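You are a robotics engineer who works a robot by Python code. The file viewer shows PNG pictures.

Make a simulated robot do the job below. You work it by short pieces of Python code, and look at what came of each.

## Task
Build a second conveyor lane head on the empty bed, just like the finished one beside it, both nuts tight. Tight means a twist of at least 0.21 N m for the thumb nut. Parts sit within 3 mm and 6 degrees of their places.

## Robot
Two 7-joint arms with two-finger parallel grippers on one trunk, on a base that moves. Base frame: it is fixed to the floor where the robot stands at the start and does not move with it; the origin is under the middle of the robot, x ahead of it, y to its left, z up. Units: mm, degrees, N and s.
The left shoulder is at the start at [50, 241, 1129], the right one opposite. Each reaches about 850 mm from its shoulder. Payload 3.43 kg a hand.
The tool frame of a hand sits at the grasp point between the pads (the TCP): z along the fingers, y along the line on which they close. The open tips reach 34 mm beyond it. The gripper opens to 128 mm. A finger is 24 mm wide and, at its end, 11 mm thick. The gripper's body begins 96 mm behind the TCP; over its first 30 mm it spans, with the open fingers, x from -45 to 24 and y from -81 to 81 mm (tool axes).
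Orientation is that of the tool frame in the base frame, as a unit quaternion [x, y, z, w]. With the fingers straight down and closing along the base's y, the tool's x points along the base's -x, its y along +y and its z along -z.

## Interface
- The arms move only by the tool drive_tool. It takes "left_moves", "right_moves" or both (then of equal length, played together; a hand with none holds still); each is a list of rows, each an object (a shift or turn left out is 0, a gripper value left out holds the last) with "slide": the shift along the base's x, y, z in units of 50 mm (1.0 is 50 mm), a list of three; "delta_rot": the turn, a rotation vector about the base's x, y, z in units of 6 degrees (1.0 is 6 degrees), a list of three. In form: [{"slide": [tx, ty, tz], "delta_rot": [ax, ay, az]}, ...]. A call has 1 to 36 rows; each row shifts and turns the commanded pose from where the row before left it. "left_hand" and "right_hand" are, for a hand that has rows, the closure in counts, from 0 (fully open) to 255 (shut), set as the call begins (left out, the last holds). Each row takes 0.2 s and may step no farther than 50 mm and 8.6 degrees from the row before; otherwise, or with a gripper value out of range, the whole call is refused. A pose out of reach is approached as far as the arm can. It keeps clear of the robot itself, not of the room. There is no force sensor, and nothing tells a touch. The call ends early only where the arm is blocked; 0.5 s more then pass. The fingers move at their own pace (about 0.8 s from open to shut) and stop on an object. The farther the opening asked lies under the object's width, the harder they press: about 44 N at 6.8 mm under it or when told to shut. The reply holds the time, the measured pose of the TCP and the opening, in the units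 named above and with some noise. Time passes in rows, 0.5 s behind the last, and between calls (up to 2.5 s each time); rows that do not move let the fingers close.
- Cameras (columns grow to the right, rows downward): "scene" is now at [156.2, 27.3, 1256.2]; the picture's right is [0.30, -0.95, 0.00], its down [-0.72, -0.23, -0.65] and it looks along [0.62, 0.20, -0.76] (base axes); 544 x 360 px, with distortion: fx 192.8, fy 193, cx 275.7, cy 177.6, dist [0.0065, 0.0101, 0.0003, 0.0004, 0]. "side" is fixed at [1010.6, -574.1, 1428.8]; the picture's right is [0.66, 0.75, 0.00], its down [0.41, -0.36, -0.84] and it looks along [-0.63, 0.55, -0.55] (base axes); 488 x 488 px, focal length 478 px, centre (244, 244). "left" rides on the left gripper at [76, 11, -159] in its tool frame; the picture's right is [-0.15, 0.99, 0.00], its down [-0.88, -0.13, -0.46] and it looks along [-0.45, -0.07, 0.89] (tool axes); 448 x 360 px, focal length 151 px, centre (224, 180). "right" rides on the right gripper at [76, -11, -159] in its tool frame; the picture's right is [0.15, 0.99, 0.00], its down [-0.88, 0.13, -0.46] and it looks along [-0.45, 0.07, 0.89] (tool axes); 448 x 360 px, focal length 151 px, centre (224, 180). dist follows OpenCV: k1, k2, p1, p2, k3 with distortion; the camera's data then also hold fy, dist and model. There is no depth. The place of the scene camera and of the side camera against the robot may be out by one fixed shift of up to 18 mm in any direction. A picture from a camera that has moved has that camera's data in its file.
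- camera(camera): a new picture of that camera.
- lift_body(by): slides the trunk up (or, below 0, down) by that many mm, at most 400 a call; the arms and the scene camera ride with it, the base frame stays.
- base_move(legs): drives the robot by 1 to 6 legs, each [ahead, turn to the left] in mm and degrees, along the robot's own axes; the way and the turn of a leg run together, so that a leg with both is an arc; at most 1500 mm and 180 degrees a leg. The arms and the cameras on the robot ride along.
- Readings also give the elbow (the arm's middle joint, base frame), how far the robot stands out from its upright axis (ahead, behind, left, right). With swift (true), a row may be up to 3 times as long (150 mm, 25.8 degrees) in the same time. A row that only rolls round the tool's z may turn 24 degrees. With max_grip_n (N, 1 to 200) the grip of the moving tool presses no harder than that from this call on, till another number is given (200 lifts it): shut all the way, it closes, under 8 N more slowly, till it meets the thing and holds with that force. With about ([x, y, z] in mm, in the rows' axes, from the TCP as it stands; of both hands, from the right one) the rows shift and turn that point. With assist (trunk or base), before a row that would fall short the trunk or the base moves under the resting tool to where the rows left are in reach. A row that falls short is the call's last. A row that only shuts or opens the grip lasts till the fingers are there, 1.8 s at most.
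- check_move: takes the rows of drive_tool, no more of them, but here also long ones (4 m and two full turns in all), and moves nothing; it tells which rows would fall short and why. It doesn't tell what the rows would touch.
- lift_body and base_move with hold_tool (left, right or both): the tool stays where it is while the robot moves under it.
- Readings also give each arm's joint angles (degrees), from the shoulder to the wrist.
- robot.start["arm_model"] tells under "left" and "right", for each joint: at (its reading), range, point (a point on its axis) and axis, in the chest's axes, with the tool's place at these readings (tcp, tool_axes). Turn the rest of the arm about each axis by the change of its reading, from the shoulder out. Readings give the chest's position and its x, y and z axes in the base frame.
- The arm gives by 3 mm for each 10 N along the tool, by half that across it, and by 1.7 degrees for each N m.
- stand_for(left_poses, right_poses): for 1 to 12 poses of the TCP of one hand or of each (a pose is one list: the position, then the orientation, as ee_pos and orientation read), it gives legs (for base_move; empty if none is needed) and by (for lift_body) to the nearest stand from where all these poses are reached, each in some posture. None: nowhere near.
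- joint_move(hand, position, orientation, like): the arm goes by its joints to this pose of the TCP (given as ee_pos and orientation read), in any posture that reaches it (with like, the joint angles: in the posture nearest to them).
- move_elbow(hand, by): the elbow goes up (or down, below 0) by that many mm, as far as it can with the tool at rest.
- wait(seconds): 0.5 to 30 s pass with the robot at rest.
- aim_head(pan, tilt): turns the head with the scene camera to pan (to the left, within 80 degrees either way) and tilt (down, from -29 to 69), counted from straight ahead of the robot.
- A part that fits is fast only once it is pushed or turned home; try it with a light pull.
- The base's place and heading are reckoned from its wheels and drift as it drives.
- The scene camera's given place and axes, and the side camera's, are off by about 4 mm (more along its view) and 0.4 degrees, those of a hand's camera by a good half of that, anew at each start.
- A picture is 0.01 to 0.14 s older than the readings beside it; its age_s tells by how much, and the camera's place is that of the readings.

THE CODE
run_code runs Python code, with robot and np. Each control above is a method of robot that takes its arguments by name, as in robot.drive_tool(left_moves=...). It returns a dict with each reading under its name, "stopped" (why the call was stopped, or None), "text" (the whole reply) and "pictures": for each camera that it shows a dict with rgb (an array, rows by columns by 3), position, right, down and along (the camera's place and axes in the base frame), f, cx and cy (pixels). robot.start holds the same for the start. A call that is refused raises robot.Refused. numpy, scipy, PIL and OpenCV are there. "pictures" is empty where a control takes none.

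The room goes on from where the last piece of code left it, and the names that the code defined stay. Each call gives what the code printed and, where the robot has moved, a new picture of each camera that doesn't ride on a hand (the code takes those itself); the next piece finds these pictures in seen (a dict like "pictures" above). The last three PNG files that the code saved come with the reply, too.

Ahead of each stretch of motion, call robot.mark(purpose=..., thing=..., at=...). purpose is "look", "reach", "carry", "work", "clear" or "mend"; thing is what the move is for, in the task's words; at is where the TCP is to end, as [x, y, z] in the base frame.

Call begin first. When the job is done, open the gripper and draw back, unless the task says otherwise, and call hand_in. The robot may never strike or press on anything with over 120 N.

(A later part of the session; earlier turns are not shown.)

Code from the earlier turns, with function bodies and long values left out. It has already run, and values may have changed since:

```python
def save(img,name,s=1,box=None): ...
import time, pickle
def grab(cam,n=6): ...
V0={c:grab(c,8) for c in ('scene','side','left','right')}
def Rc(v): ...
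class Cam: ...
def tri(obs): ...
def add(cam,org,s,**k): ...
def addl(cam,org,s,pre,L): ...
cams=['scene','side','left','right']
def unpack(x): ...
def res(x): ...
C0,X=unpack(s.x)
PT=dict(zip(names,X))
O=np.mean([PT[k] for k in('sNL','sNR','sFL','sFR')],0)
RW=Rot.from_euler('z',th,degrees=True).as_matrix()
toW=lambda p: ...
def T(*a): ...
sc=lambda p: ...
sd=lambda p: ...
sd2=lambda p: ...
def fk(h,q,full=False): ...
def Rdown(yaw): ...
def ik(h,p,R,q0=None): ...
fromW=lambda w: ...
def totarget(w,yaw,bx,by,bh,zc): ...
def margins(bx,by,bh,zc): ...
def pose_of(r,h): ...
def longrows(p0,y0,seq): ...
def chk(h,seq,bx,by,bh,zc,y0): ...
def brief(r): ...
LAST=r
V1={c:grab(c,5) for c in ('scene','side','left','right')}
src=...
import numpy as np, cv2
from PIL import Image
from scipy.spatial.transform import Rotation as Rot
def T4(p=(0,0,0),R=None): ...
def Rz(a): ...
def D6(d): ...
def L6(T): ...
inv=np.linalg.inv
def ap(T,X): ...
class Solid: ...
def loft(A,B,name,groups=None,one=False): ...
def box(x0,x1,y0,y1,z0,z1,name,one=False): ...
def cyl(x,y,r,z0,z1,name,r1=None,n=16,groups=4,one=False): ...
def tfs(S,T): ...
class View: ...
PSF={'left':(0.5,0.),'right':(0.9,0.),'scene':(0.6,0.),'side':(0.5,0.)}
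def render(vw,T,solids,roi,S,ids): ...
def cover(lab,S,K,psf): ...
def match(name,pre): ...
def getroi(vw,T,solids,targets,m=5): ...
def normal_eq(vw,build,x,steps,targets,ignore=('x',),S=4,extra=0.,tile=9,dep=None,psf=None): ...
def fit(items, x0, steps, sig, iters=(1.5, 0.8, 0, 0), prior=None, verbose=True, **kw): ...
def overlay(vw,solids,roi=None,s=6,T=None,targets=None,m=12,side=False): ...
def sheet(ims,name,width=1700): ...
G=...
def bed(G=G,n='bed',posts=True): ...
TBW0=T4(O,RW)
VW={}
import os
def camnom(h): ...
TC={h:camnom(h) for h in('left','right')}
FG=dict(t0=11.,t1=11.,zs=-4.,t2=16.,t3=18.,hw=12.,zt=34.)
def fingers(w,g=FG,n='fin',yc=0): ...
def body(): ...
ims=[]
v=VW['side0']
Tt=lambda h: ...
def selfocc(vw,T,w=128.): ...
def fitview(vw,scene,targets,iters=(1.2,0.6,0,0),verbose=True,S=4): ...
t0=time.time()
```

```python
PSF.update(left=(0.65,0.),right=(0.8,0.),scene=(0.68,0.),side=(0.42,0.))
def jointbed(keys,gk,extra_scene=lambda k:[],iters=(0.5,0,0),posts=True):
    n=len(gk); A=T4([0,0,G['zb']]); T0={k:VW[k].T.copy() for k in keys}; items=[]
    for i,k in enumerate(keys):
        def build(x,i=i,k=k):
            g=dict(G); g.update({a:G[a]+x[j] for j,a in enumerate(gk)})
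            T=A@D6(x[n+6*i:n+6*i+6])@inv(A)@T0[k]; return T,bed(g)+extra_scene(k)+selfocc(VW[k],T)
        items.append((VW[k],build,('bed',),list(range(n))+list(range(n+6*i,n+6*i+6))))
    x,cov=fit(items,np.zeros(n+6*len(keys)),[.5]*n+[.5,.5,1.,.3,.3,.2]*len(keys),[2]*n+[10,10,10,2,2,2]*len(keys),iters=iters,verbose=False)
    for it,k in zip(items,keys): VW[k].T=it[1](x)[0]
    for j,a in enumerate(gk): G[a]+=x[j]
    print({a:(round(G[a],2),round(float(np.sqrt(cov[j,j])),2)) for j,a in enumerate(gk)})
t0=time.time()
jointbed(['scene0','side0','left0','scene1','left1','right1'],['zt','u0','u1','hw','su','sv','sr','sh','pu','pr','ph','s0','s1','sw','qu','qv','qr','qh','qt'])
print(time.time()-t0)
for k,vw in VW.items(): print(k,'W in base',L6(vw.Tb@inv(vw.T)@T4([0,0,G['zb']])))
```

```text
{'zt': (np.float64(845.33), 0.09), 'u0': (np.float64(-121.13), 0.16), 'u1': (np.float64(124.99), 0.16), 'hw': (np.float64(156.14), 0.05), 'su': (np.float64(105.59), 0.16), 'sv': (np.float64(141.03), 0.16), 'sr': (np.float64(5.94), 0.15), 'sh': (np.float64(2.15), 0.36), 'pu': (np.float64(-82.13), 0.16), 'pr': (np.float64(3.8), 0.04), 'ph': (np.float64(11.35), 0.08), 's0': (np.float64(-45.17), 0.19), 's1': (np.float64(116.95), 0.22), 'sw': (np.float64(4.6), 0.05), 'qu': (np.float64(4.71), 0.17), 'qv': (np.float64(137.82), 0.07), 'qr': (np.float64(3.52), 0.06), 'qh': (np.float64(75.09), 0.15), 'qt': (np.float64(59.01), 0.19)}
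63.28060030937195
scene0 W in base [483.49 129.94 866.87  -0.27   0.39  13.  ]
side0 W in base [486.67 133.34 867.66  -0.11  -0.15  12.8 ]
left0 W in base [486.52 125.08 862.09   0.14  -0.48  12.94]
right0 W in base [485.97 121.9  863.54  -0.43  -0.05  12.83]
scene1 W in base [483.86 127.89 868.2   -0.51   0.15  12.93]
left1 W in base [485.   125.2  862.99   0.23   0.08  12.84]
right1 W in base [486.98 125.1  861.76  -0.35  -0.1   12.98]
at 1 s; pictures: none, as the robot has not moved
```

```python
SG=dict(L=28.,W=20.,H=44.,zl=29.,r=6.,l1=5.,l2=11.,rc=5.5,lc=8.)
RY=T4(R=Rot.from_euler('y',90,degrees=True).as_matrix())
def sensor(n,g=SG):
    Tl=T4([0,0,g['zl']])@RY
    return [box(-g['L']/2,g['L']/2,-g['W']/2,g['W']/2,0,g['H'],n)]+tfs([cyl(0,0,g['r'],g['L']/2,g['L']/2+g['l1'],n+'ring',n=10,one=True),cyl(0,0,g['r'],g['L']/2+g['l1'],g['L']/2+g['l2'],n+'lens',n=10,one=True),cyl(0,0,g['rc'],-g['L']/2-g['lc'],-g['L']/2,n+'con',n=10,one=True)],Tl)
FL=dict(L=21.,W=20.,H=17.,bl=60.,bw=16.,b0=0.,b1=2.)
def flag(n,g=FL): return [box(-g['L']/2,g['L']/2,-g['W']/2,g['W']/2,0,g['H'],n),box(g['L']/2,g['bl'],-g['bw']/2,g['bw']/2,g['b0'],g['b1'],n+'bl')]
SP=dict(r=10.,H=50.,ri=5.)
def spacer(n,g=SP): return [cyl(0,0,g['r'],0,g['H'],n,n=20),cyl(0,0,g['ri'],g['H']-1,g['H']+.02,n+'hole',one=True)]
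NG=dict(r=15.,H=13.,ri=4.5)
def nut(n,g=NG): return [cyl(0,0,g['r'],0,g['H'],n,n=20),cyl(0,0,g['ri'],g['H']-1,g['H']+.02,n+'hole',one=True)]
PG=dict(L=160.,t=3.5,Hy=62.,Hg=38.,top=115.,tip=11.)
def plate(n,col,g=PG):
    H=g['H'+col]; a=-g['L']/2; q=[(a,0),(-a,0),(-a,g['tip']),(a+g['top'],H),(a,H)]
    return [loft([(x,-g['t']/2,z) for x,z in q],[(x,g['t']/2,z) for x,z in q],n)]
BG=dict(L=301.,W=28.,t=6.,hv=137.8,hr=4.8,p0=51.5,p1=-85.7,pr=3.8,ph=9.)
def bridge(n,g=BG):
    S=[box(-g['W']/2,g['W']/2,-g['L']/2,g['L']/2,0,g['t'],n)]
    for b in(-1,1): S.append(cyl(0,b*g['hv'],g['hr'],g['t']-1,g['t']+.02,n+'hole',n=12,one=True))
    for v in(g['p0'],g['p1']): S+=[cyl(0,v,g['pr'],g['t'],g['t']+g['ph']-2.5,n+'pin',n=10,one=True),cyl(0,v,g['pr'],g['t']+g['ph']-2.5,g['t']+g['ph'],n+'pintip',r1=g['pr']-2.5,n=10,one=True)]
    return S
RK=dict(u0=60.,u1=239.5,v0=-462.,v1=-224.,z=863.)
def rack(g=RK): return [box(g['u0'],g['u1'],g['v0'],g['v1'],G['zt'],g['z'],'rack')]
def P4(u,v,z,yaw): return T4([u,v,z],Rz(yaw))
def bp(k,org,s,p,z):
    c=VW[k]; uv=np.array(org)+np.array(p)/s
    if c.v.get('dist') is not None:
        cc=Cam(c.v); d=cc.ray(uv)@cc.R.T; uv=np.array([c.f*d[0]/d[2]+c.cx,c.fy*d[1]/d[2]+c.cy])
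    return c.onz(uv,z)
zt=G['zt']; OB={}
def ini(n,kind,org,a,b,za,zb_,flip=0):
    p=bp('scene0',org,8,a,zt+za); q=bp('scene0',org,8,b,zt+zb_); d=q-p
    OB[n]=dict(kind=kind,T=P4(p[0],p[1],zt,np.degrees(np.arctan2(d[1],d[0]))+flip))
ini('O1','sensor',(335,115),(566,581),(597,660),44,29); ini('O2','sensor',(335,115),(716,440),(620,478),44,29)
ini('B1','sensor',(335,115),(438,795),(398,882),44,29,180); ini('B2','sensor',(335,115),(668,820),(650,937),44,29)
ini('B3','sensor',(30,95),(360,652),(484,663),44,29); ini('O3','sensor',(30,95),(1120,655),(1146,735),44,29)
ini('FR','flag',(335,115),(1004,977),(838,799),17,2); ini('FL','flag',(30,95),(830,720),(966,620),17,2)
for n,k,kind in(('SL','spA','spacer'),('SR','spB','spacer'),('NA','nutA','nut'),('NB','nutB','nut')):
    p=toW(PT[k]); OB[n]=dict(kind=kind,T=P4(p[0],p[1],zt,0))
for i in range(7): OB['P%d'%i]=dict(kind='plate',col='g' if i<3 else 'y',T=P4(149.5,-240.3-34.2*i,852,0))
OB['BR']=dict(kind='bridge',T=P4(206.8,0,859.5,0.2))
def shape(n,g=None):
    o=OB[n]; k=o['kind']; nm=n+'_'
    if k=='plate': return plate(nm,o['col'],g or PG)
    return {'sensor':sensor,'flag':flag,'spacer':spacer,'nut':nut,'bridge':bridge}[k](nm,g or GEO[k])
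GEO={'sensor':SG,'flag':FL,'spacer':SP,'nut':NG,'bridge':BG,'plate':PG}
def world(skip=(),OB=OB): 
    S=bed()+rack()
    for n,o in OB.items():
        if n not in skip and not o.get('held'): S+=tfs(shape(n),o['T'])
    return S
for n,o in OB.items(): print(n,L6(o['T'])[[0,1,2,5]])
sheet([overlay(VW['side0'],world(),roi=(110,130,470,480),s=4)],'a.png')
sheet([overlay(VW['scene0'],world(),roi=(20,110,530,260),s=3),overlay(VW['right1'],world(),roi=(120,90,440,240),s=5)],'b.png')
```

```text
O1 [ -38.08 -308.64  845.33 -149.37]
O2 [  24.32 -375.66  845.33  101.  ]
B1 [-114.75 -249.52  845.33  -27.03]
B2 [-117.41 -305.95  845.33  165.57]
B3 [-65.1  491.35 845.33 -62.59]
O3 [ -48.53  260.87  845.33 -151.04]
FR [-140.01 -392.32  845.33    2.5 ]
FL [-60.38 362.58 845.33  -6.44]
SL [-138.17  486.09  845.33    0.  ]
SR [-115.26 -468.66  845.33    0.  ]
NA [  14.34 -244.93  845.33    0.  ]
NB [ -66.42 -466.82  845.33    0.  ]
P0 [ 149.5 -240.3  852.     0. ]
P1 [ 149.5 -274.5  852.     0. ]
P2 [ 149.5 -308.7  852.     0. ]
P3 [ 149.5 -342.9  852.     0. ]
P4 [ 149.5 -377.1  852.     0. ]
P5 [ 149.5 -411.3  852.     0. ]
P6 [ 149.5 -445.5  852.     0. ]
BR [206.8   0.  859.5   0.2]
at 1 s; pictures: a.png, b.png
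```

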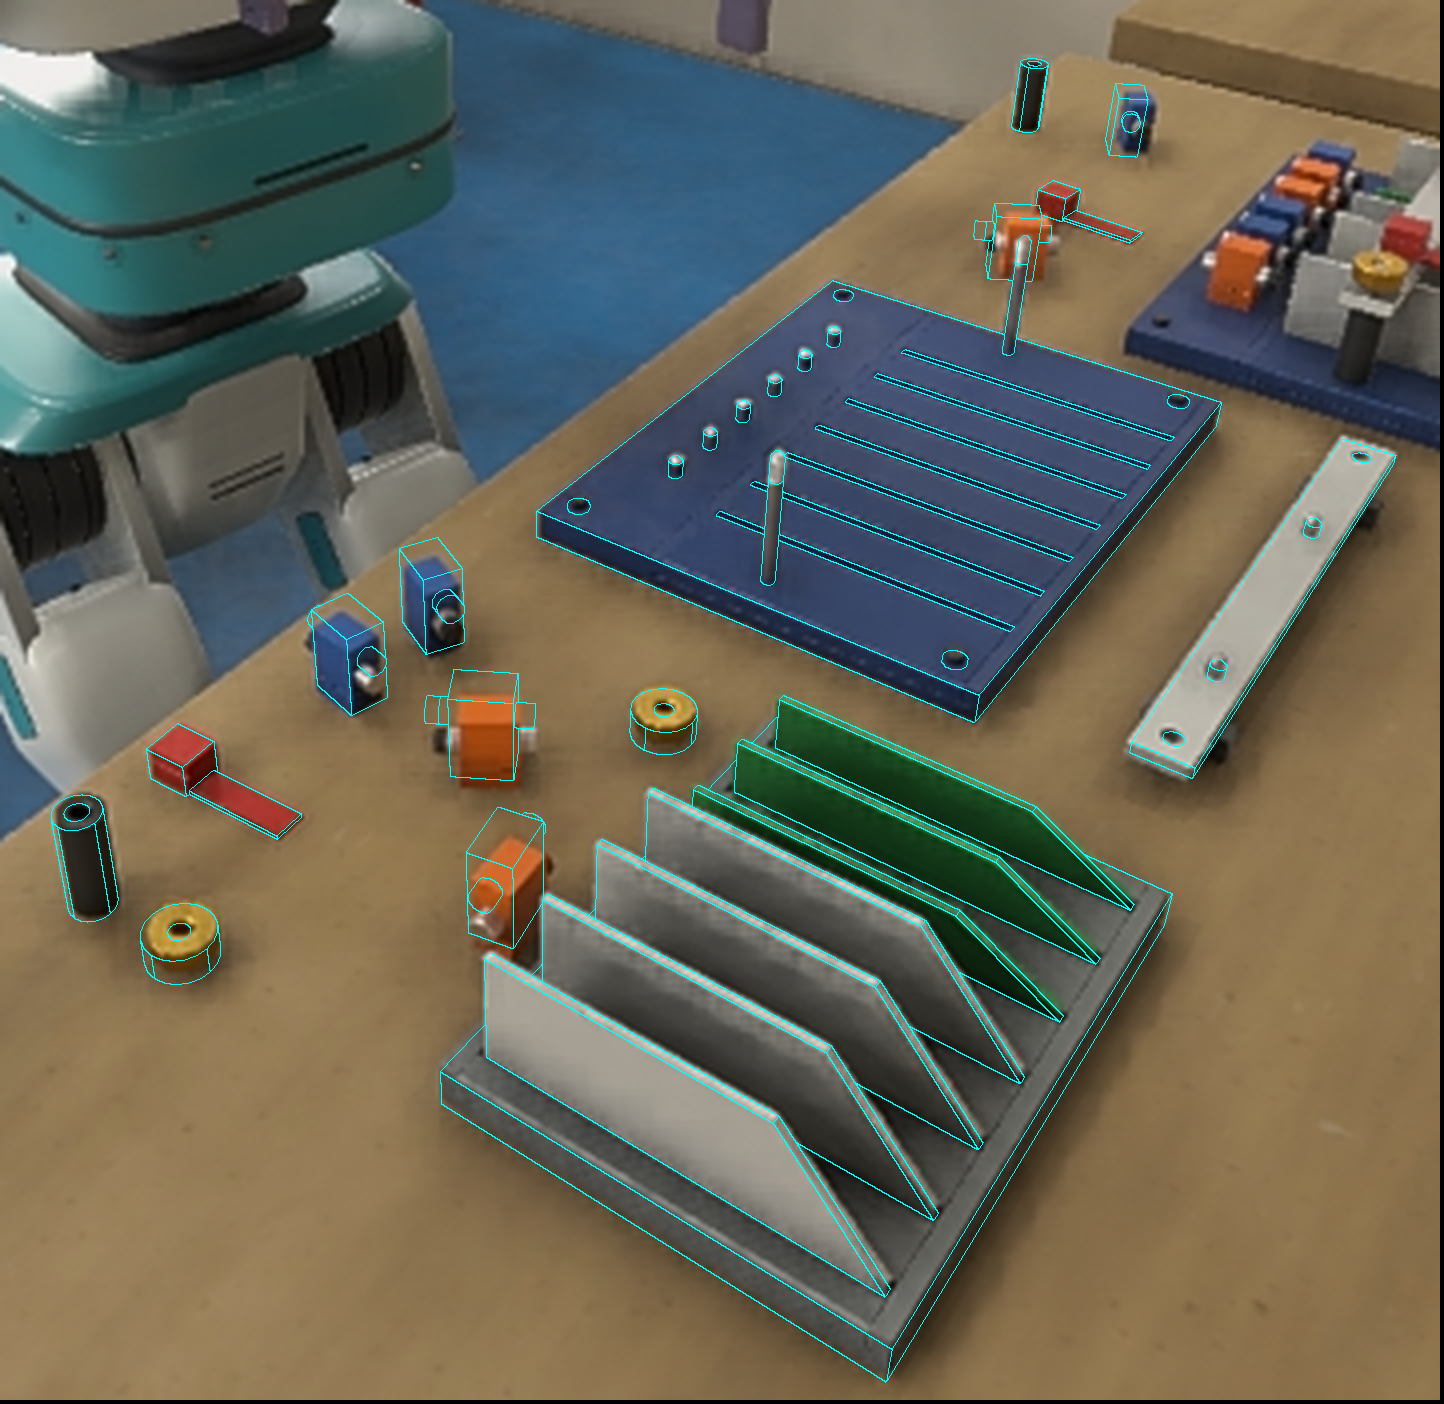

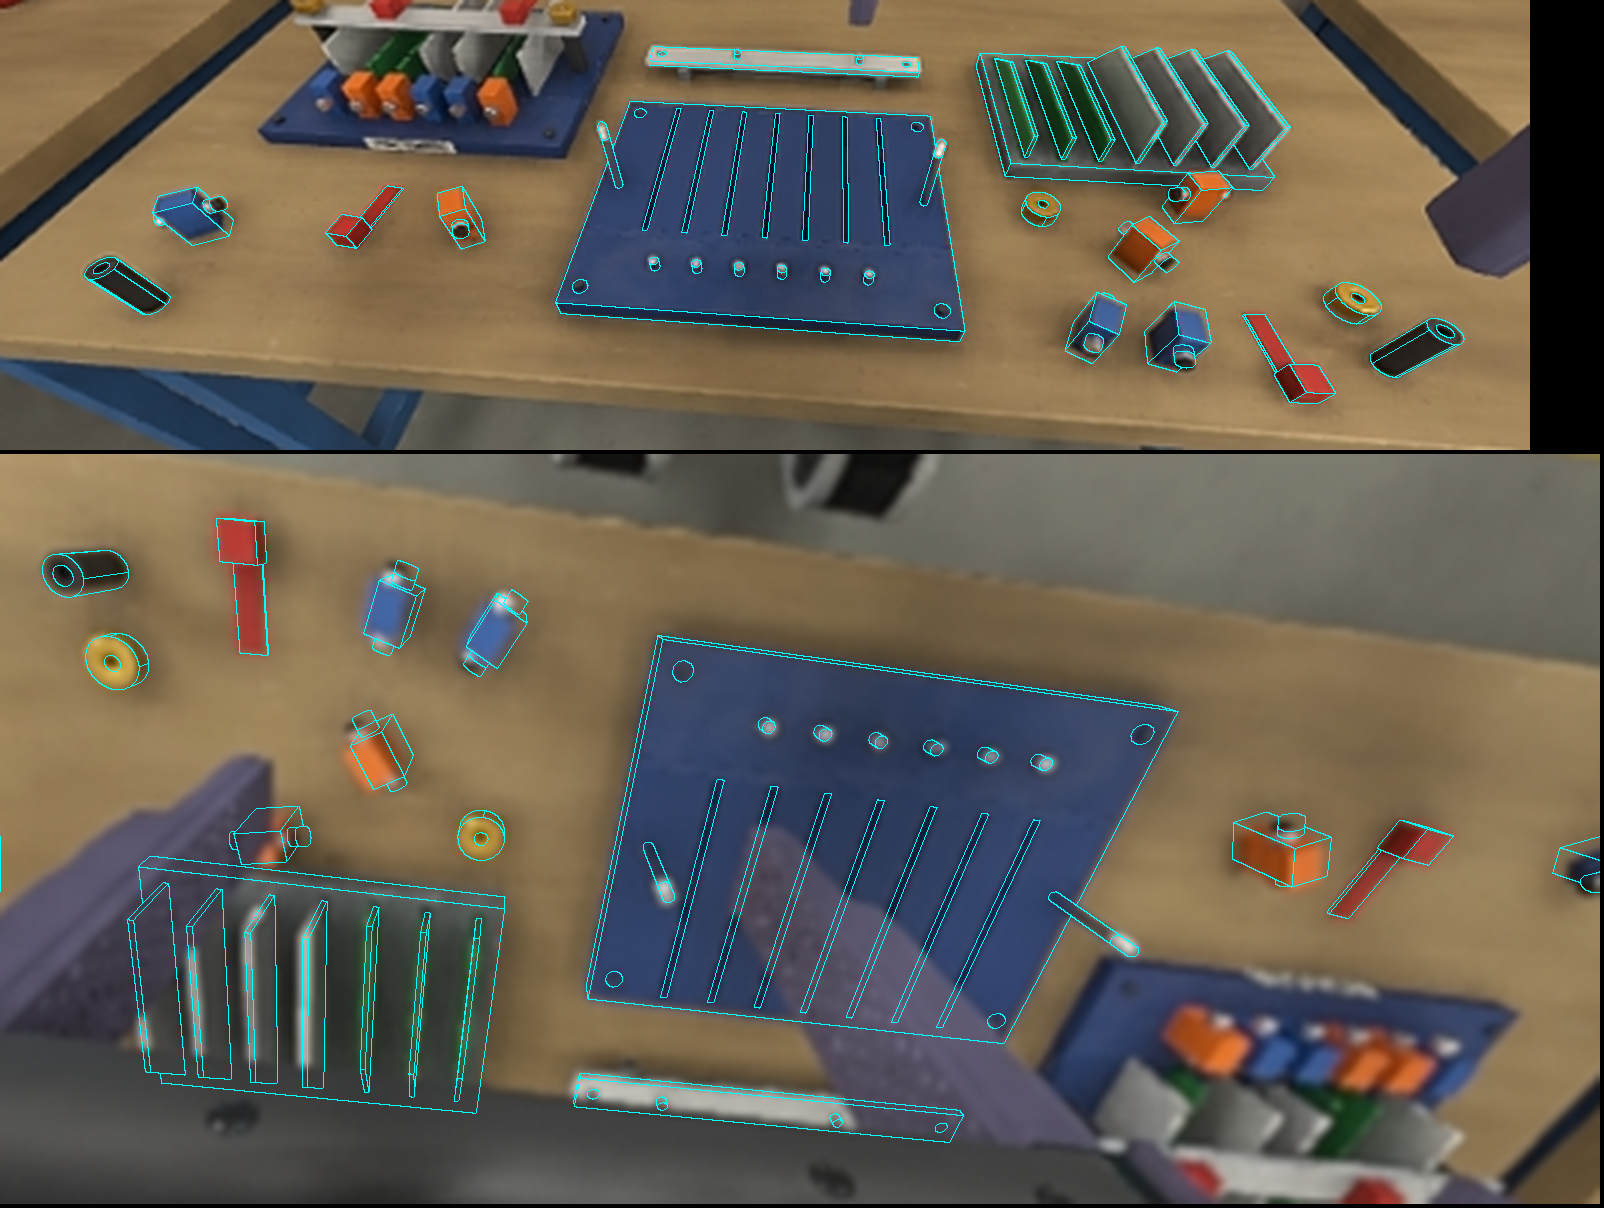

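```python
SG.update(H=36.,zl=23.,L=26.,W=18.,r=5.5,rc=5.,lc=7.,l2=10.)
ini('O1','sensor',(335,115),(566,581),(597,660),36,23); ini('O2','sensor',(335,115),(716,440),(620,478),36,23)
ini('B1','sensor',(335,115),(438,795),(398,882),36,23,180); ini('B2','sensor',(335,115),(668,820),(650,937),36,23)
ini('B3','sensor',(30,95),(360,652),(484,663),36,23); ini('O3','sensor',(30,95),(1120,655),(1146,735),36,23)
def near(S,cen,R):
    return [s for s in S if np.linalg.norm(np.clip(cen,s.V.min(0),s.V.max(0))-cen)<R]
def fitobjs(ns,keys,gk=(),dof=(0,1,5),iters=(1.2,0.6,0,0),verbose=True,S=4,psig=5):
    kind=OB[ns[0]]['kind']; g0=GEO[kind]; ng=len(gk); nd=len(dof); items=[]
    T0={n:OB[n]['T'].copy() for n in ns}
    def pose(x,i):
        d=np.zeros(6); d[list(dof)]=x[ng+nd*i:ng+nd*i+nd]; return T0[ns[i]]@D6(d)
    for i,n in enumerate(ns):
        rest=near(world(skip=(n,)),T0[n][:3,3],200)
        for k in keys:
            vw=VW[k]; occ=selfocc(vw,vw.T)
            def build(x,i=i,n=n,vw=vw,rest=rest,occ=occ):
                g=dict(g0); g.update({a:g0[a]+x[j] for j,a in enumerate(gk)})
                return vw.T,tfs(shape(n,g),pose(x,i))+rest+occ
            items.append((vw,build,(n+'_',),list(range(ng))+list(range(ng+nd*i,ng+nd*i+nd))))
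    big=kind in('plate','bridge')
    st=[.5,.5,.7,1,1,.4 if big else 2.]; sg=[psig,psig,psig,3,3,3 if big else 15]
    x,cov=fit(items,np.zeros(ng+nd*len(ns)),[.5]*ng+[st[d] for d in dof]*len(ns),[2]*ng+[sg[d] for d in dof]*len(ns),iters=iters,verbose=False,S=S)
    sd=np.sqrt(np.diag(cov))
    for i,n in enumerate(ns):
        OB[n]['T']=pose(x,i)
        if verbose: print(n,L6(OB[n]['T']),'moved',x[ng+nd*i:ng+nd*i+nd],'sd',sd[ng+nd*i:ng+nd*i+nd])
    for j,a in enumerate(gk): g0[a]=float(g0[a]+x[j])
    if gk and verbose: print({a:(round(g0[a],2),round(float(sd[j]),2)) for j,a in enumerate(gk)})
K0=['side0','scene0','left0','left1','right1','scene1']
t0=time.time()
fitobjs(['O1','O2','O3','B1','B2','B3'],K0,gk=['L','W','H','zl','r','l2','rc','lc'])
print(time.time()-t0)
fitobjs(['FR','FL'],K0,gk=['L','W','H','bl','bw'])
fitobjs(['SR','SL'],K0,gk=['r','H','ri'],dof=(0,1))
fitobjs(['NA','NB'],K0,gk=['r','H','ri'],dof=(0,1))
print(time.time()-t0)
```

```text
O1 [ -32.14 -313.38  845.33   -0.     -0.   -145.1 ] moved [ 0.21 -1.75 11.12] sd [0.08 0.11 0.47]
O2 [  30.97 -382.02  845.33    0.      0.     94.93] moved [  1.76   1.17 -10.11] sd [0.12 0.08 0.36]
O3 [ -43.32  266.5   845.33   -0.     -0.   -150.01] moved [ 1.61 -0.01 -0.56] sd [0.12 0.11 0.47]
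B1 [-112.02 -253.16  845.33    0.      0.    -24.14] moved [-2.73  0.    4.36] sd [0.1  0.07 0.34]
B2 [-116.39 -309.4   845.33    0.      0.    170.79] moved [ 4.67 -1.44  7.85] sd [0.12 0.09 0.47]
B3 [-60.08 500.87 845.33   0.     0.   -59.72] moved [ 1.51 -1.85  9.95] sd [0.11 0.09 0.37]
{'L': (26.42, 0.08), 'W': (18.05, 0.07), 'H': (37.02, 0.07), 'zl': (21.46, 0.1), 'r': (5.13, 0.09), 'l2': (9.66, 0.18), 'rc': (4.63, 0.1), 'lc': (7.38, 0.15)}
44.685139179229736
FR [-139.4  -391.91  845.33    0.      0.      1.99] moved [ 0.63  0.39 -0.51] sd [0.1  0.08 0.17]
FL [-59.76 360.71 845.33   0.     0.    -4.13] moved [ 0.83 -1.79  2.31] sd [0.12 0.12 0.26]
{'L': (22.09, 0.16), 'W': (19.85, 0.16), 'H': (17.41, 0.12), 'bl': (59.96, 0.14), 'bw': (16.39, 0.12)}
SR [-115.56 -467.79  845.33    0.      0.      0.  ] moved [-0.29  0.87] sd [0.08 0.1 ]
SL [-137.19  487.1   845.33    0.      0.      0.  ] moved [0.99 1.01] sd [0.05 0.12]
{'r': (9.72, 0.04), 'H': (49.96, 0.12), 'ri': (5.32, 0.18)}
NA [  13.34 -243.99  845.33    0.      0.      0.  ] moved [-1.    0.94] sd [0.1  0.09]
NB [ -66.72 -466.42  845.33    0.      0.      0.  ] moved [-0.31  0.4 ] sd [0.1 0.1]
{'r': (14.15, 0.07), 'H': (13.89, 0.07), 'ri': (4.34, 0.1)}
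62.22959661483765
at 1 s; pictures: none, as the robot has not moved
```

```python
t0=time.time()
fitobjs(['P%d'%i for i in range(7)],['side0','scene0','left1','right1'],gk=['L','t','Hy','Hg','top','tip'],iters=(0.6,0,0))
print(time.time()-t0)
fitobjs(['BR'],['side0','scene0','left1','scene1'],gk=['L','W','t','hv','hr','p0','p1','pr','ph'],dof=(0,1,2,5),iters=(0.6,0,0))
sheet([overlay(VW['side0'],world(),roi=(110,130,470,480),s=4)],'a.png')
sheet([overlay(VW[k],world(),targets=(n+'_',),s=10,m=5) for k in ('side0','scene0','left1','right1') for n in ('O1','O2','O3','B1','B2','FL','NA') if getroi(VW[k],VW[k].T,world(),(n+'_',))],'b.png')
```

```text
P0 [ 149.4  -240.04  852.      0.      0.     -0.46] moved [-0.1   0.26 -0.46] sd [0.15 0.07 0.07]
P1 [ 149.48 -274.03  852.      0.      0.     -0.3 ] moved [-0.02  0.47 -0.3 ] sd [0.15 0.06 0.06]
P2 [ 149.63 -308.16  852.      0.      0.     -0.22] moved [ 0.13  0.54 -0.22] sd [0.19 0.06 0.07]
P3 [ 148.88 -342.3   852.      0.      0.      0.11] moved [-0.62  0.6   0.11] sd [0.09 0.04 0.04]
P4 [ 148.91 -376.5   852.      0.      0.      0.17] moved [-0.59  0.6   0.17] sd [0.1  0.04 0.05]
P5 [ 148.88 -410.53  852.      0.      0.      0.11] moved [-0.62  0.77  0.11] sd [0.1  0.04 0.04]
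P6 [ 149.2  -444.58  852.      0.      0.      0.01] moved [-0.3   0.92  0.01] sd [0.09 0.03 0.04]
{'L': (161.61, 0.09), 't': (4.21, 0.03), 'Hy': (61.26, 0.03), 'Hg': (37.35, 0.05), 'top': (115.79, 0.1), 'tip': (13.15, 0.1)}
25.967180252075195
BR [205.92   0.36 859.07   0.     0.     0.07] moved [-0.88  0.36 -0.43 -0.13] sd [0.04 0.1  0.13 0.02]
{'L': (305.7, 0.23), 'W': (28.66, 0.07), 't': (6.7, 0.14), 'hv': (137.71, 0.12), 'hr': (4.48, 0.1), 'p0': (51.44, 0.29), 'p1': (-85.23, 0.25), 'pr': (4.22, 0.14), 'ph': (9.35, 0.47)}
at 1 s; pictures: a.png
```

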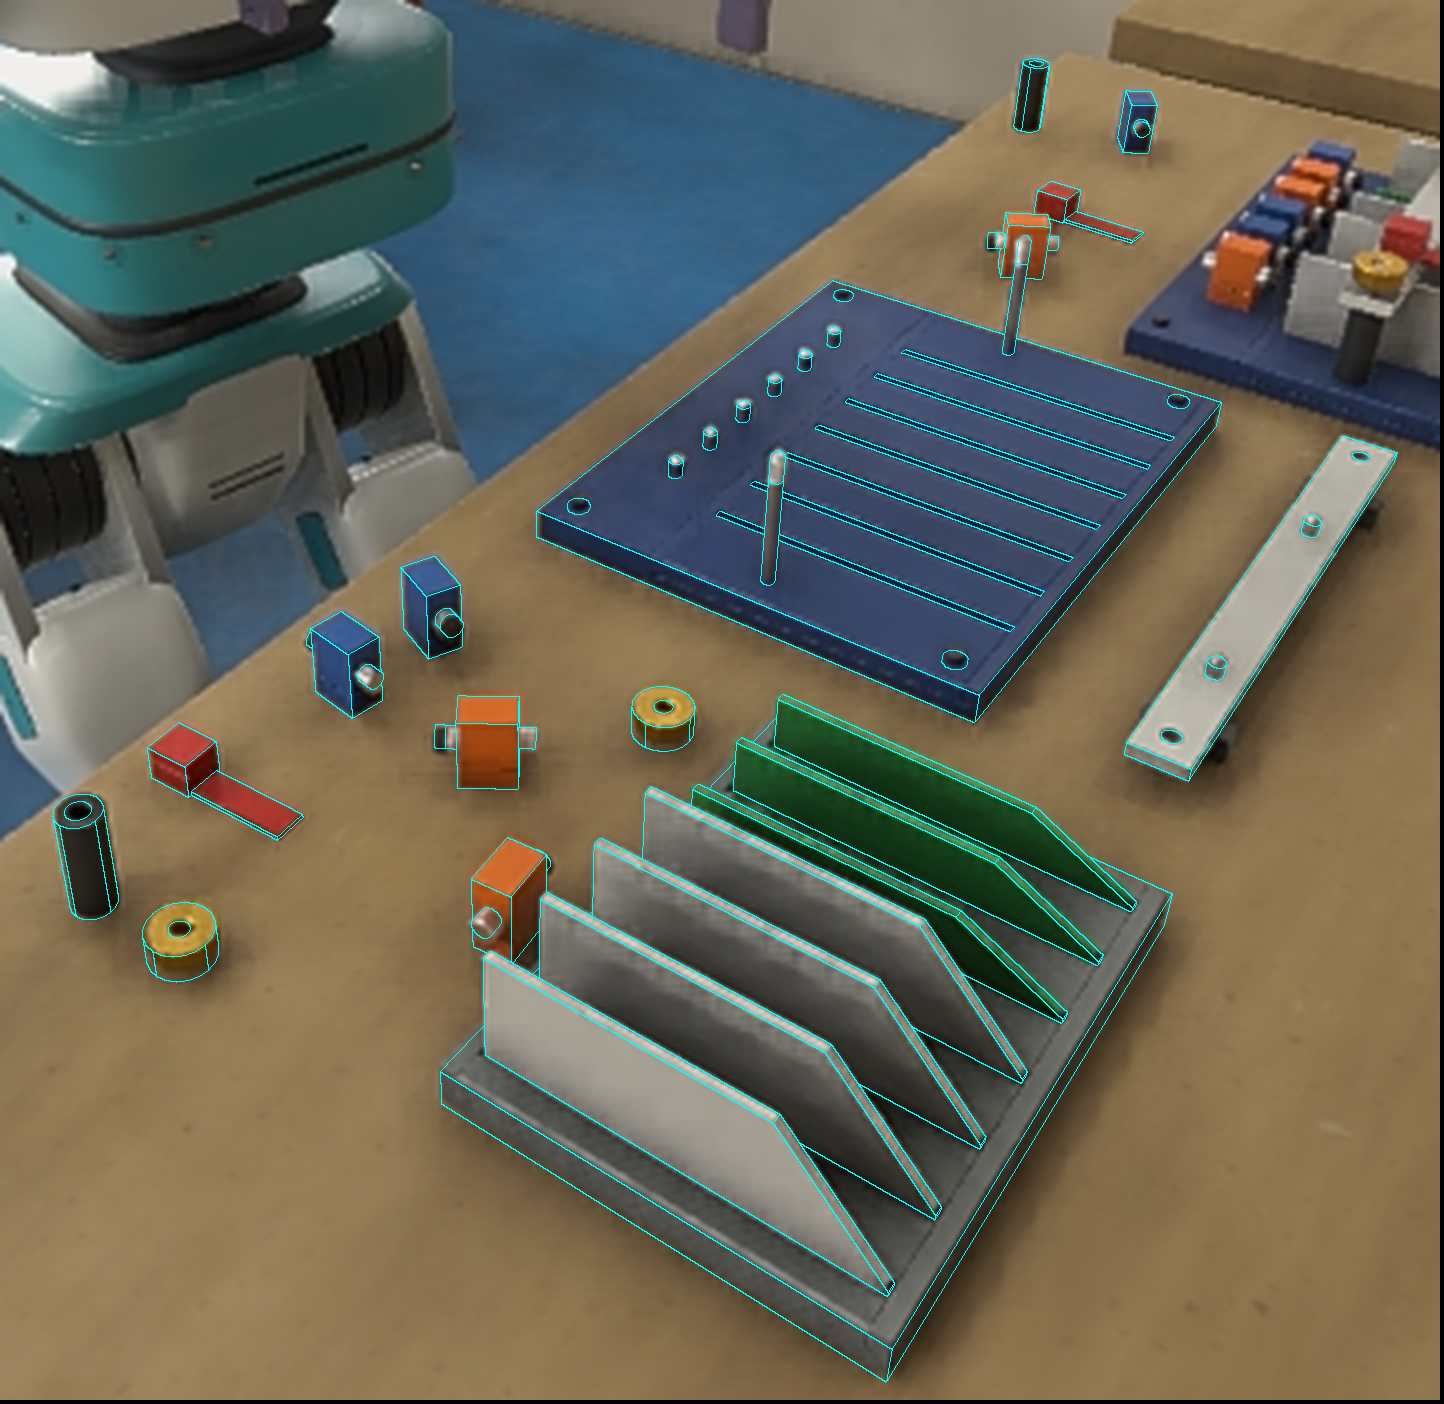

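```python
PCOL='yggyygy'; SCOL='BOOBBO'
MG=dict(u=171.3,v=363.7,yaw=0.,su=0.,sz=0.,pu=0.,pz=-10.,bz=50.,fz=0.,nz=0.,fu=0.)
def model(m=MG):
    S=bed(G,'mbed',posts=True); zb=G['zb']
    for i in range(7): S+=tfs(plate('mP%d'%i,PCOL[i]),P4((G['s0']+G['s1'])/2+m['pu'],(3-i)*G['pitch'],zb+m['pz'],0))
    for i in range(6): S+=tfs(sensor('mS%d'%i),P4(G['pu']+m['su'],(2.5-i)*G['pitch'],zb+m['sz'],0))
    zz=zb+m['bz']
    S+=tfs(bridge('mBR'),P4(G['qu'],0,zz,0))
    for b in(-1,1): S+=tfs(spacer('msp%d'%b),P4(G['qu'],b*G['qv'],zb,0))+tfs(nut('mN%d'%b),P4(G['qu'],b*G['qv'],zz+BG['t']+m['nz'],0))
    for k in('p0','p1'): S+=tfs(flag('mF'+k),P4(G['qu']+m['fu'],BG[k],zz+BG['t']+m['fz'],0))
    return tfs(S,P4(m['u'],m['v'],0,m['yaw']))
mk=list(MG); items=[]
for k in ('side0','scene0','scene1','left0','left1'):
    vw=VW[k]; occ=selfocc(vw,vw.T)
    items.append((vw,lambda x,vw=vw,occ=occ:(vw.T,model(dict(zip(mk,x)))+occ),('m',)))
t0=time.time()
x,cov=fit(items,[MG[k] for k in mk],[.5,.5,.2]+[.6]*8,[5]*11,iters=(0.8,0.3,0),S=3); MG.update(dict(zip(mk,map(float,x)))); print(MG,time.time()-t0)
sheet([overlay(VW['scene1'],model(),targets=('m',),s=6,m=3,side=True),overlay(VW['left1'],model(),targets=('m',),s=6,m=3,side=True)],'a.png')
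sheet([overlay(VW['side0'],model(),targets=('m',),s=8,m=3,side=True)],'c.png')
im=V1['right']['rgb'].astype(float); print(im[225:250,230].mean(1).round())
im=V1['left']['rgb'].astype(float); print(im[235:255,280].mean(1).round())
```

```text
fit [170.65 362.32   0.07   0.5    1.37   0.11 -11.05  51.63   0.45   0.49   0.56] sd [0.04 0.04 0.01 0.06 0.06 0.08 0.06 0.07 0.12 0.15 0.13] last 0.25 [(7.0, 4538), (6.0, 5119), (6.2, 5491), (7.2, 6389), (5.9, 5112)]
{'u': 170.64797118280208, 'v': 362.31651210447643, 'yaw': 0.07108383714262378, 'su': 0.4969214721307597, 'sz': 1.368083992382062, 'pu': 0.11209086332951433, 'pz': -11.054235597488388, 'bz': 51.63126781078996, 'fz': 0.4467338475766829, 'nz': 0.4888404754175273, 'fu': 0.5595857357511707} 58.12223958969116
[ 67.  69.  71.  73.  77.  81.  83.  86.  89.  94.  96.  99. 100.  98.  94.  90.  84.  79.  74.  68.  65.  60.  55.  53.  50.]
[ 64.  61.  57.  52.  50.  48.  40.  63. 138. 161. 176. 186. 193. 199. 203. 207. 207. 207. 207. 208.]
at 1 s; pictures: a.png, c.png
```

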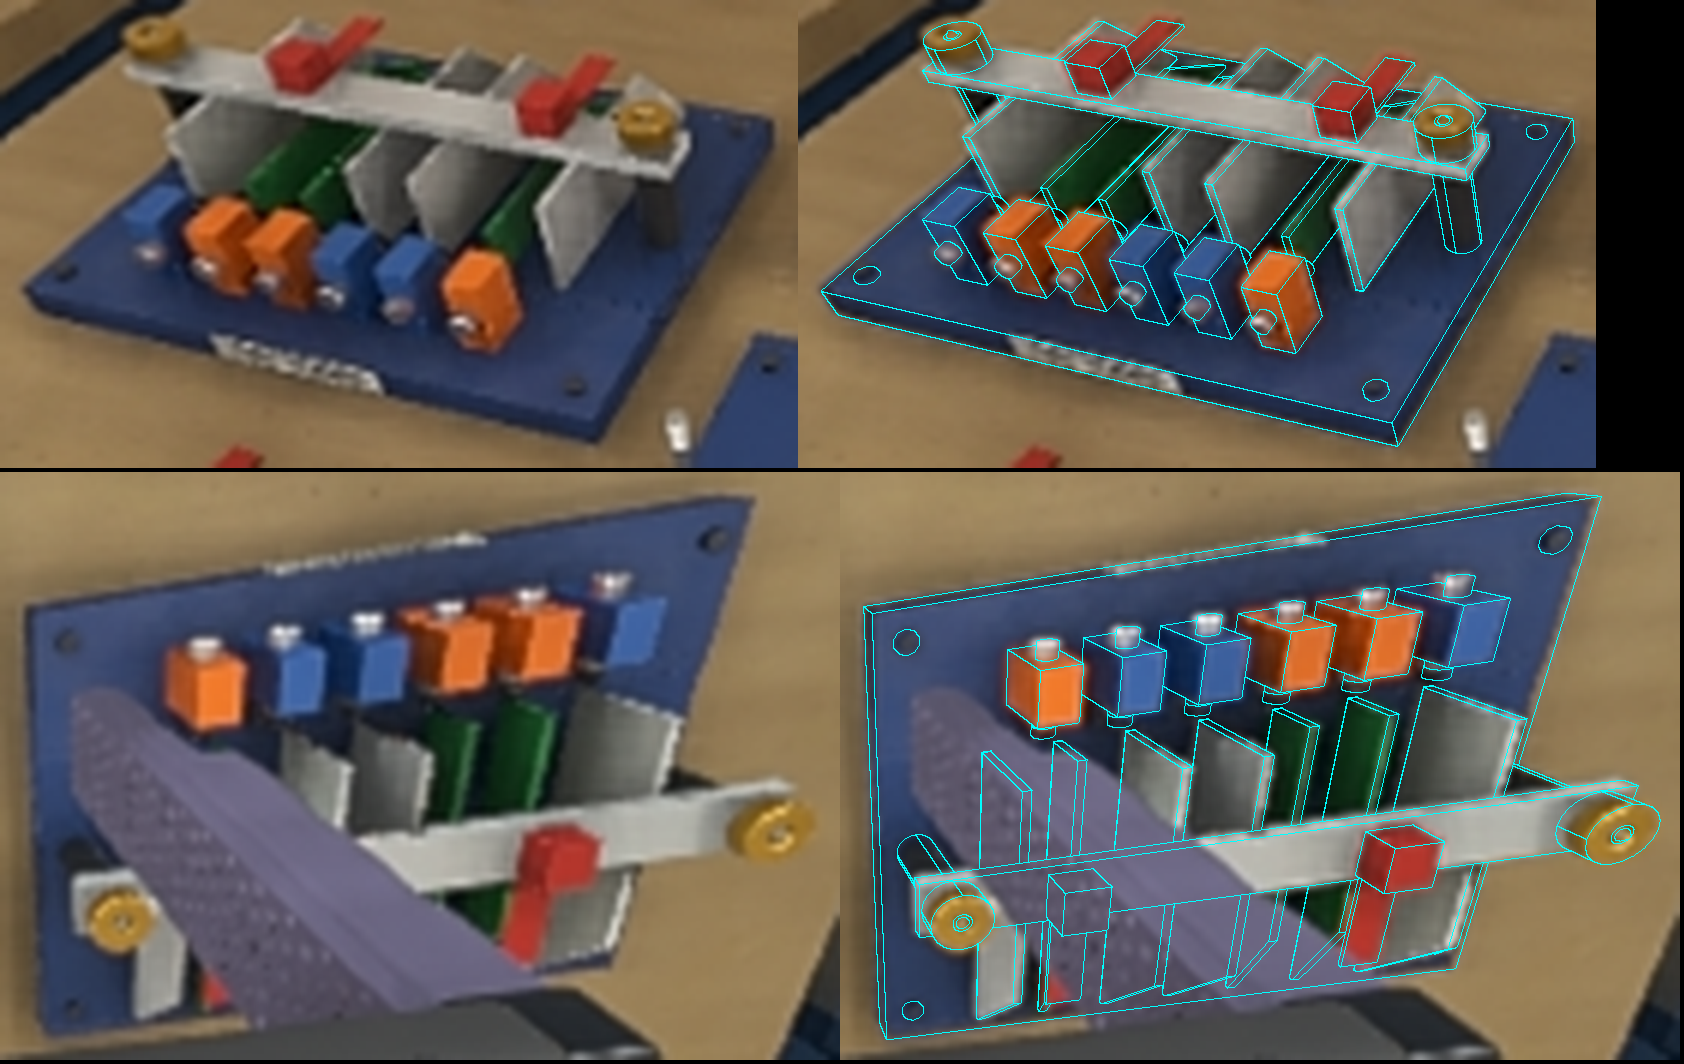

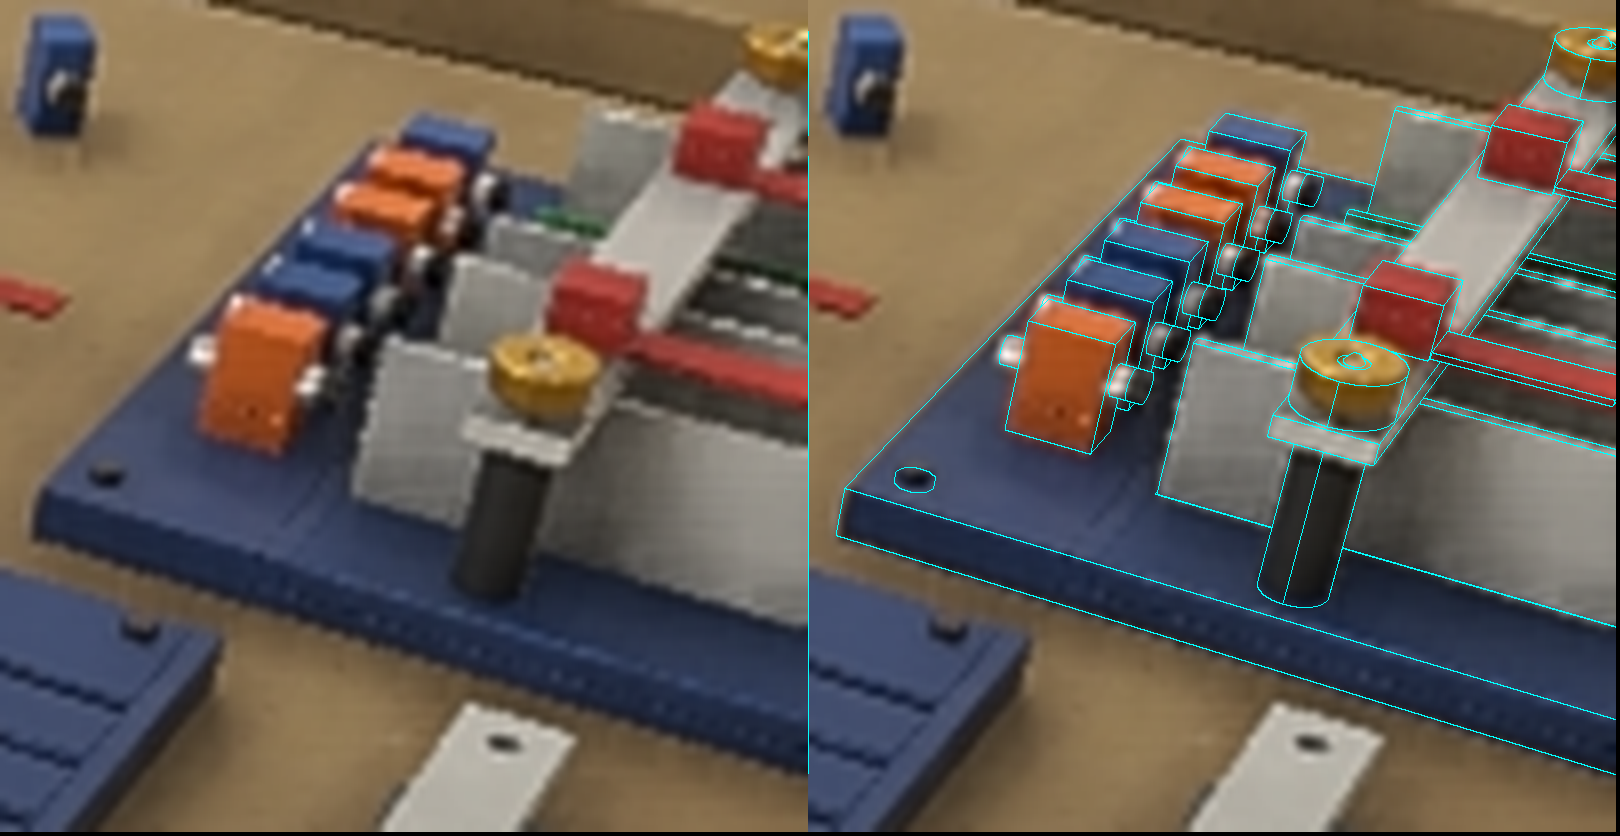

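```python
def prof(im,x0,x1,y0,y1):
    g=im.astype(float).mean(2); D=[];Vv=[]
    xs=np.arange(x0,x1); ye=[]
    for x in xs:
        c=g[y0:y1,x]; d=np.abs(np.diff(c)); i=d.argmax(); lo=max(i-2,0); ye.append(y0+(d[lo:i+3]*(np.arange(lo,i+3)[:len(d[lo:i+3])]+1)).sum()/d[lo:i+3].sum())
    p=np.polyfit(xs,ye,1)
    for x in xs:
        for y in range(y0,y1): D.append(y+.5-np.polyval(p,x));Vv.append(g[y,x])
    D=np.array(D);Vv=np.array(Vv); b=np.arange(-4,4.1,.5)
    return np.array([Vv[np.abs(D-k)<.25].mean() for k in b])
for nm,im,a in(('right',V0['right']['rgb'],(130,200,205,222)),('left',V1['left']['rgb'],(175,240,210,230))):
    p=prof(im,*a); print(nm,p.round()); print((p-p[-1])/(p[0]-p[-1])); l=(p/255)**2.2; print((l-l[-1])/(l[0]-l[-1]))
save(V1['left']['rgb'],'a.png',14,(255,135,345,210)); save(V0['right']['rgb'],'b.png',14,(100,140,190,215))
```

```text
right [115. 104. 108. 102. 110. 105. 104.  93.  79.  69.  59.  56.  57.  57.  59.  58.  59.]
[ 1.    0.8   0.87  0.76  0.91  0.81  0.8   0.61  0.36  0.17 -0.   -0.05 -0.04 -0.04 -0.01 -0.01  0.  ]
[ 1.    0.73  0.83  0.69  0.87  0.76  0.74  0.52  0.27  0.12 -0.   -0.03 -0.03 -0.02 -0.01 -0.01  0.  ]
left [126. 127. 127. 129. 130. 131. 132. 126.  93.  73.  66.  65.  68.  70.  71.  71.  71.]
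[ 1.    1.01  1.03  1.05  1.07  1.09  1.1   0.99  0.4   0.03 -0.09 -0.11 -0.06 -0.02 -0.01 -0.    0.  ]
[ 1.    1.01  1.03  1.06  1.09  1.12  1.14  0.99  0.32  0.02 -0.06 -0.07 -0.04 -0.01 -0.01 -0.    0.  ]
at 1 s; pictures: a.png, b.png
```

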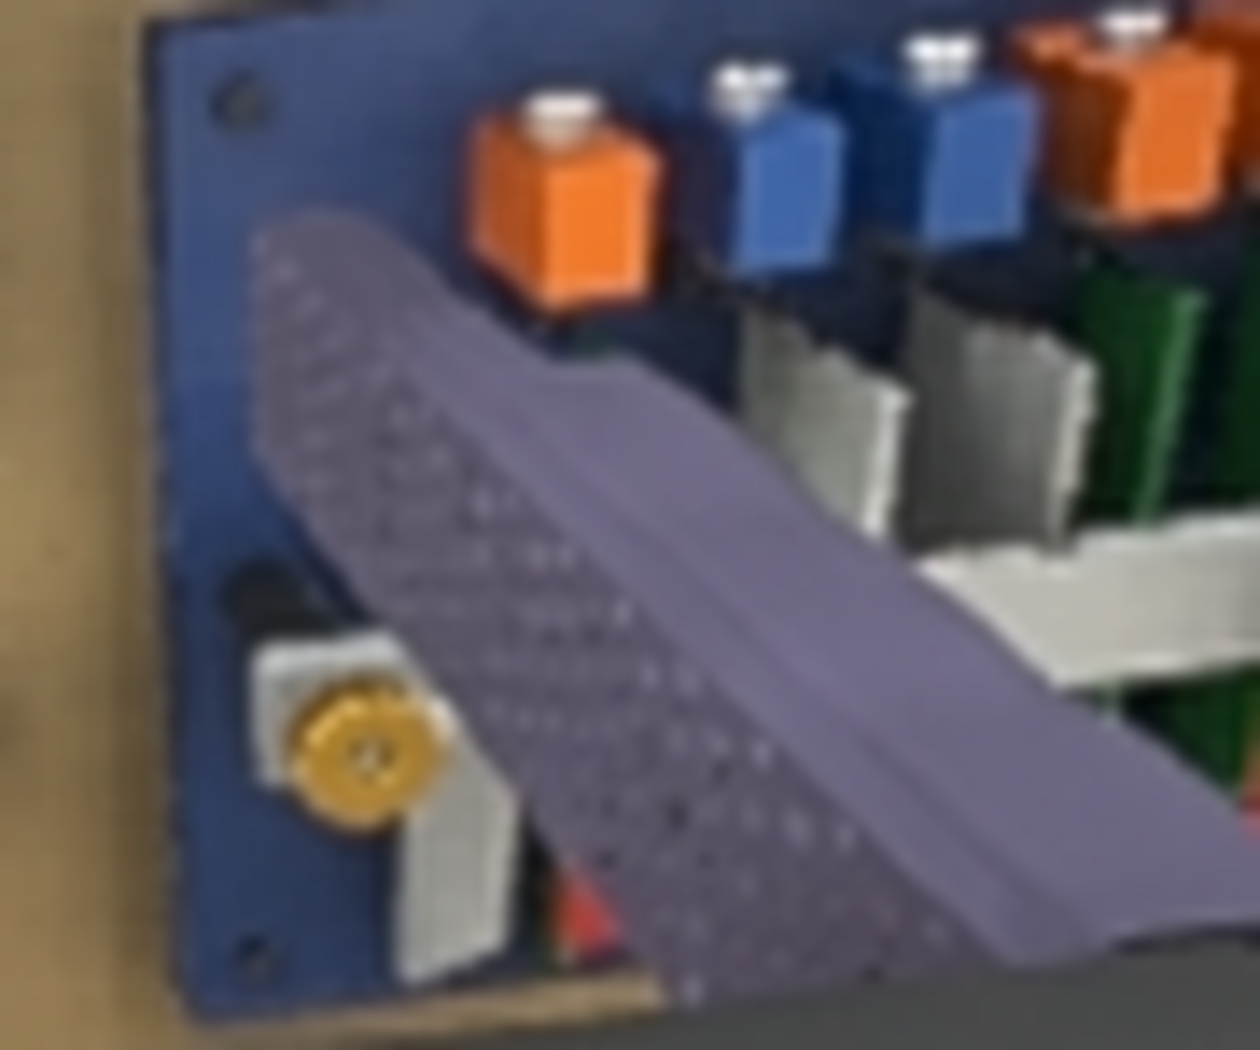

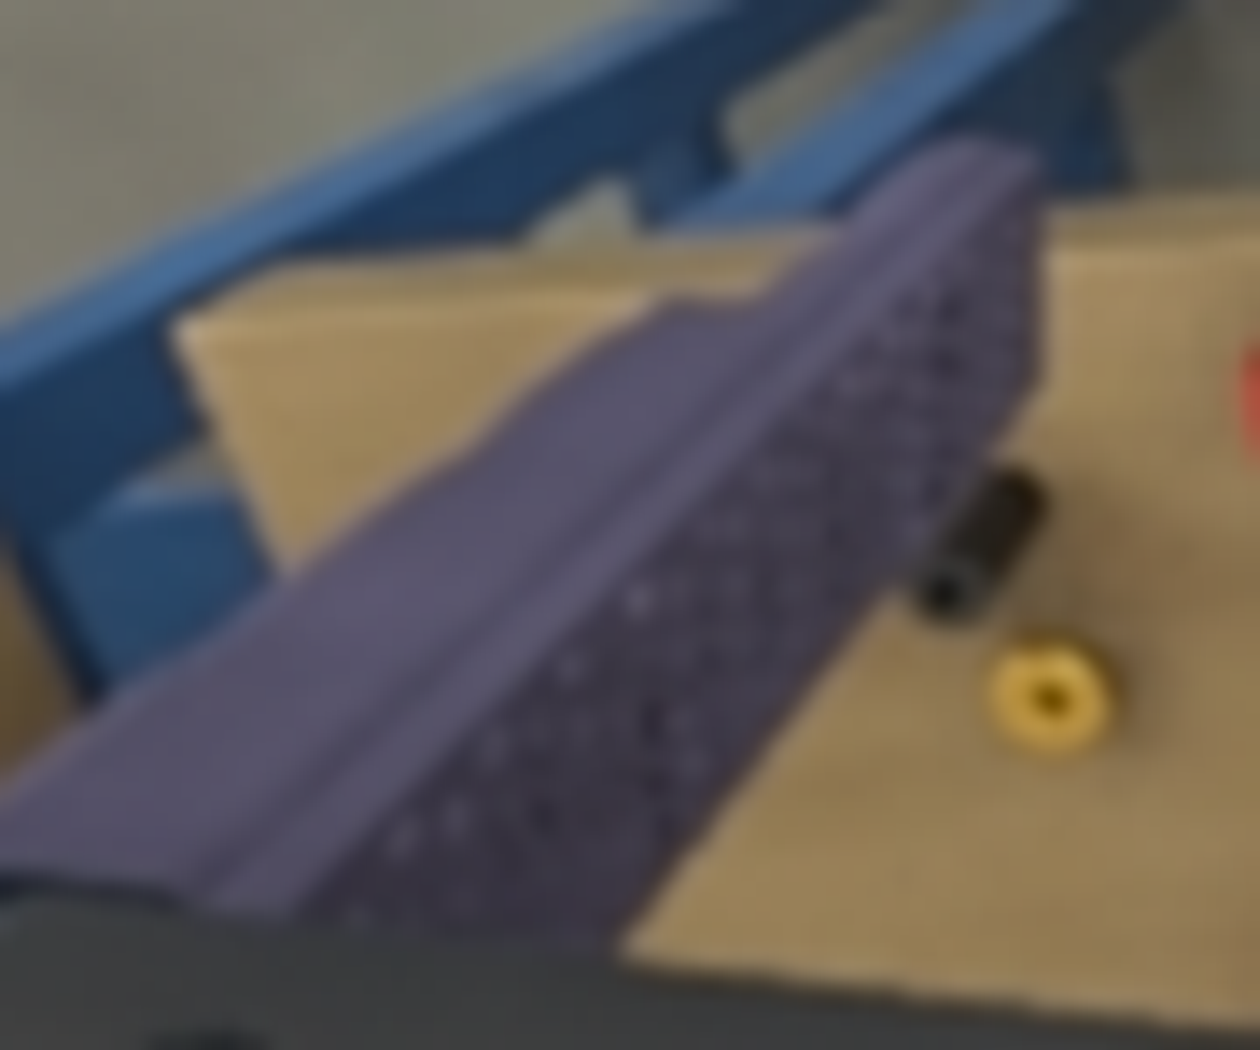

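```python
YC=np.array([[.299,.587,.114],[-.169*.5,-.331*.5,.25],[.25,-.419*.5,-.081*.5]],np.float32)*1.5
src=src.replace("im=vw.im[roi[1]:roi[3],roi[0]:roi[2]]\n","im=np.ascontiguousarray(vw.im[roi[1]:roi[3],roi[0]:roi[2]]@YC.T)\n")
psf_=dict(PSF); V_=View; exec(src); PSF.update(psf_)
TCN={h:camnom(h) for h in TC}
fk_=['t0','zs','t2','t3','hw']; items=[]
for i,h in enumerate(('left','right')):
    for k in '01':
        def build(x,i=i,h=h):
            g=dict(FG); g.update({a:FG[a]+x[j] for j,a in enumerate(fk_)}); g['t1']=g['t0']
            d=x[6+6*i:12+6*i]; T=T4(d[:3])@TCN[h]@D6(np.r_[0,0,0,d[3:]])
            return T,fingers(128+x[5],g)+[box(-45,27,-91,91,-126,-94,'xbody',one=True)]
        items.append((VW[h+k],build,('fin',),list(range(6))+list(range(6+6*i,12+6*i))))
x,cov=fit(items,np.zeros(18),[.5]*6+[.4,.4,.4,.2,.2,.2]*2,[1,3,2,2,.5,.3]+[2,2,2,.2,.2,.2]*2,iters=(1.5,.8,0,0))
sheet([overlay(it[0],it[1](x)[1],T=it[1](x)[0],roi=(90,130,400,240),s=5) for it in (items[1],items[3])],'a.png')
xf=x.copy()
```

```text
fit [-1.38 -0.6  -0.12  1.34 -0.5   0.41  0.6  -1.62 -1.01  0.02 -0.11  0.03  0.01  1.59  0.15  0.09  0.12  0.38] sd [0.11 0.3  0.12 0.15 0.05 0.18 0.22 0.27 0.4  0.08 0.08 0.06 0.19 0.25 0.31 0.06 0.07 0.05] last 0.32 [(3.6, 2148), (3.6, 2148), (2.3, 2146), (2.2, 2146)]
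at 1 s; pictures: a.png
```

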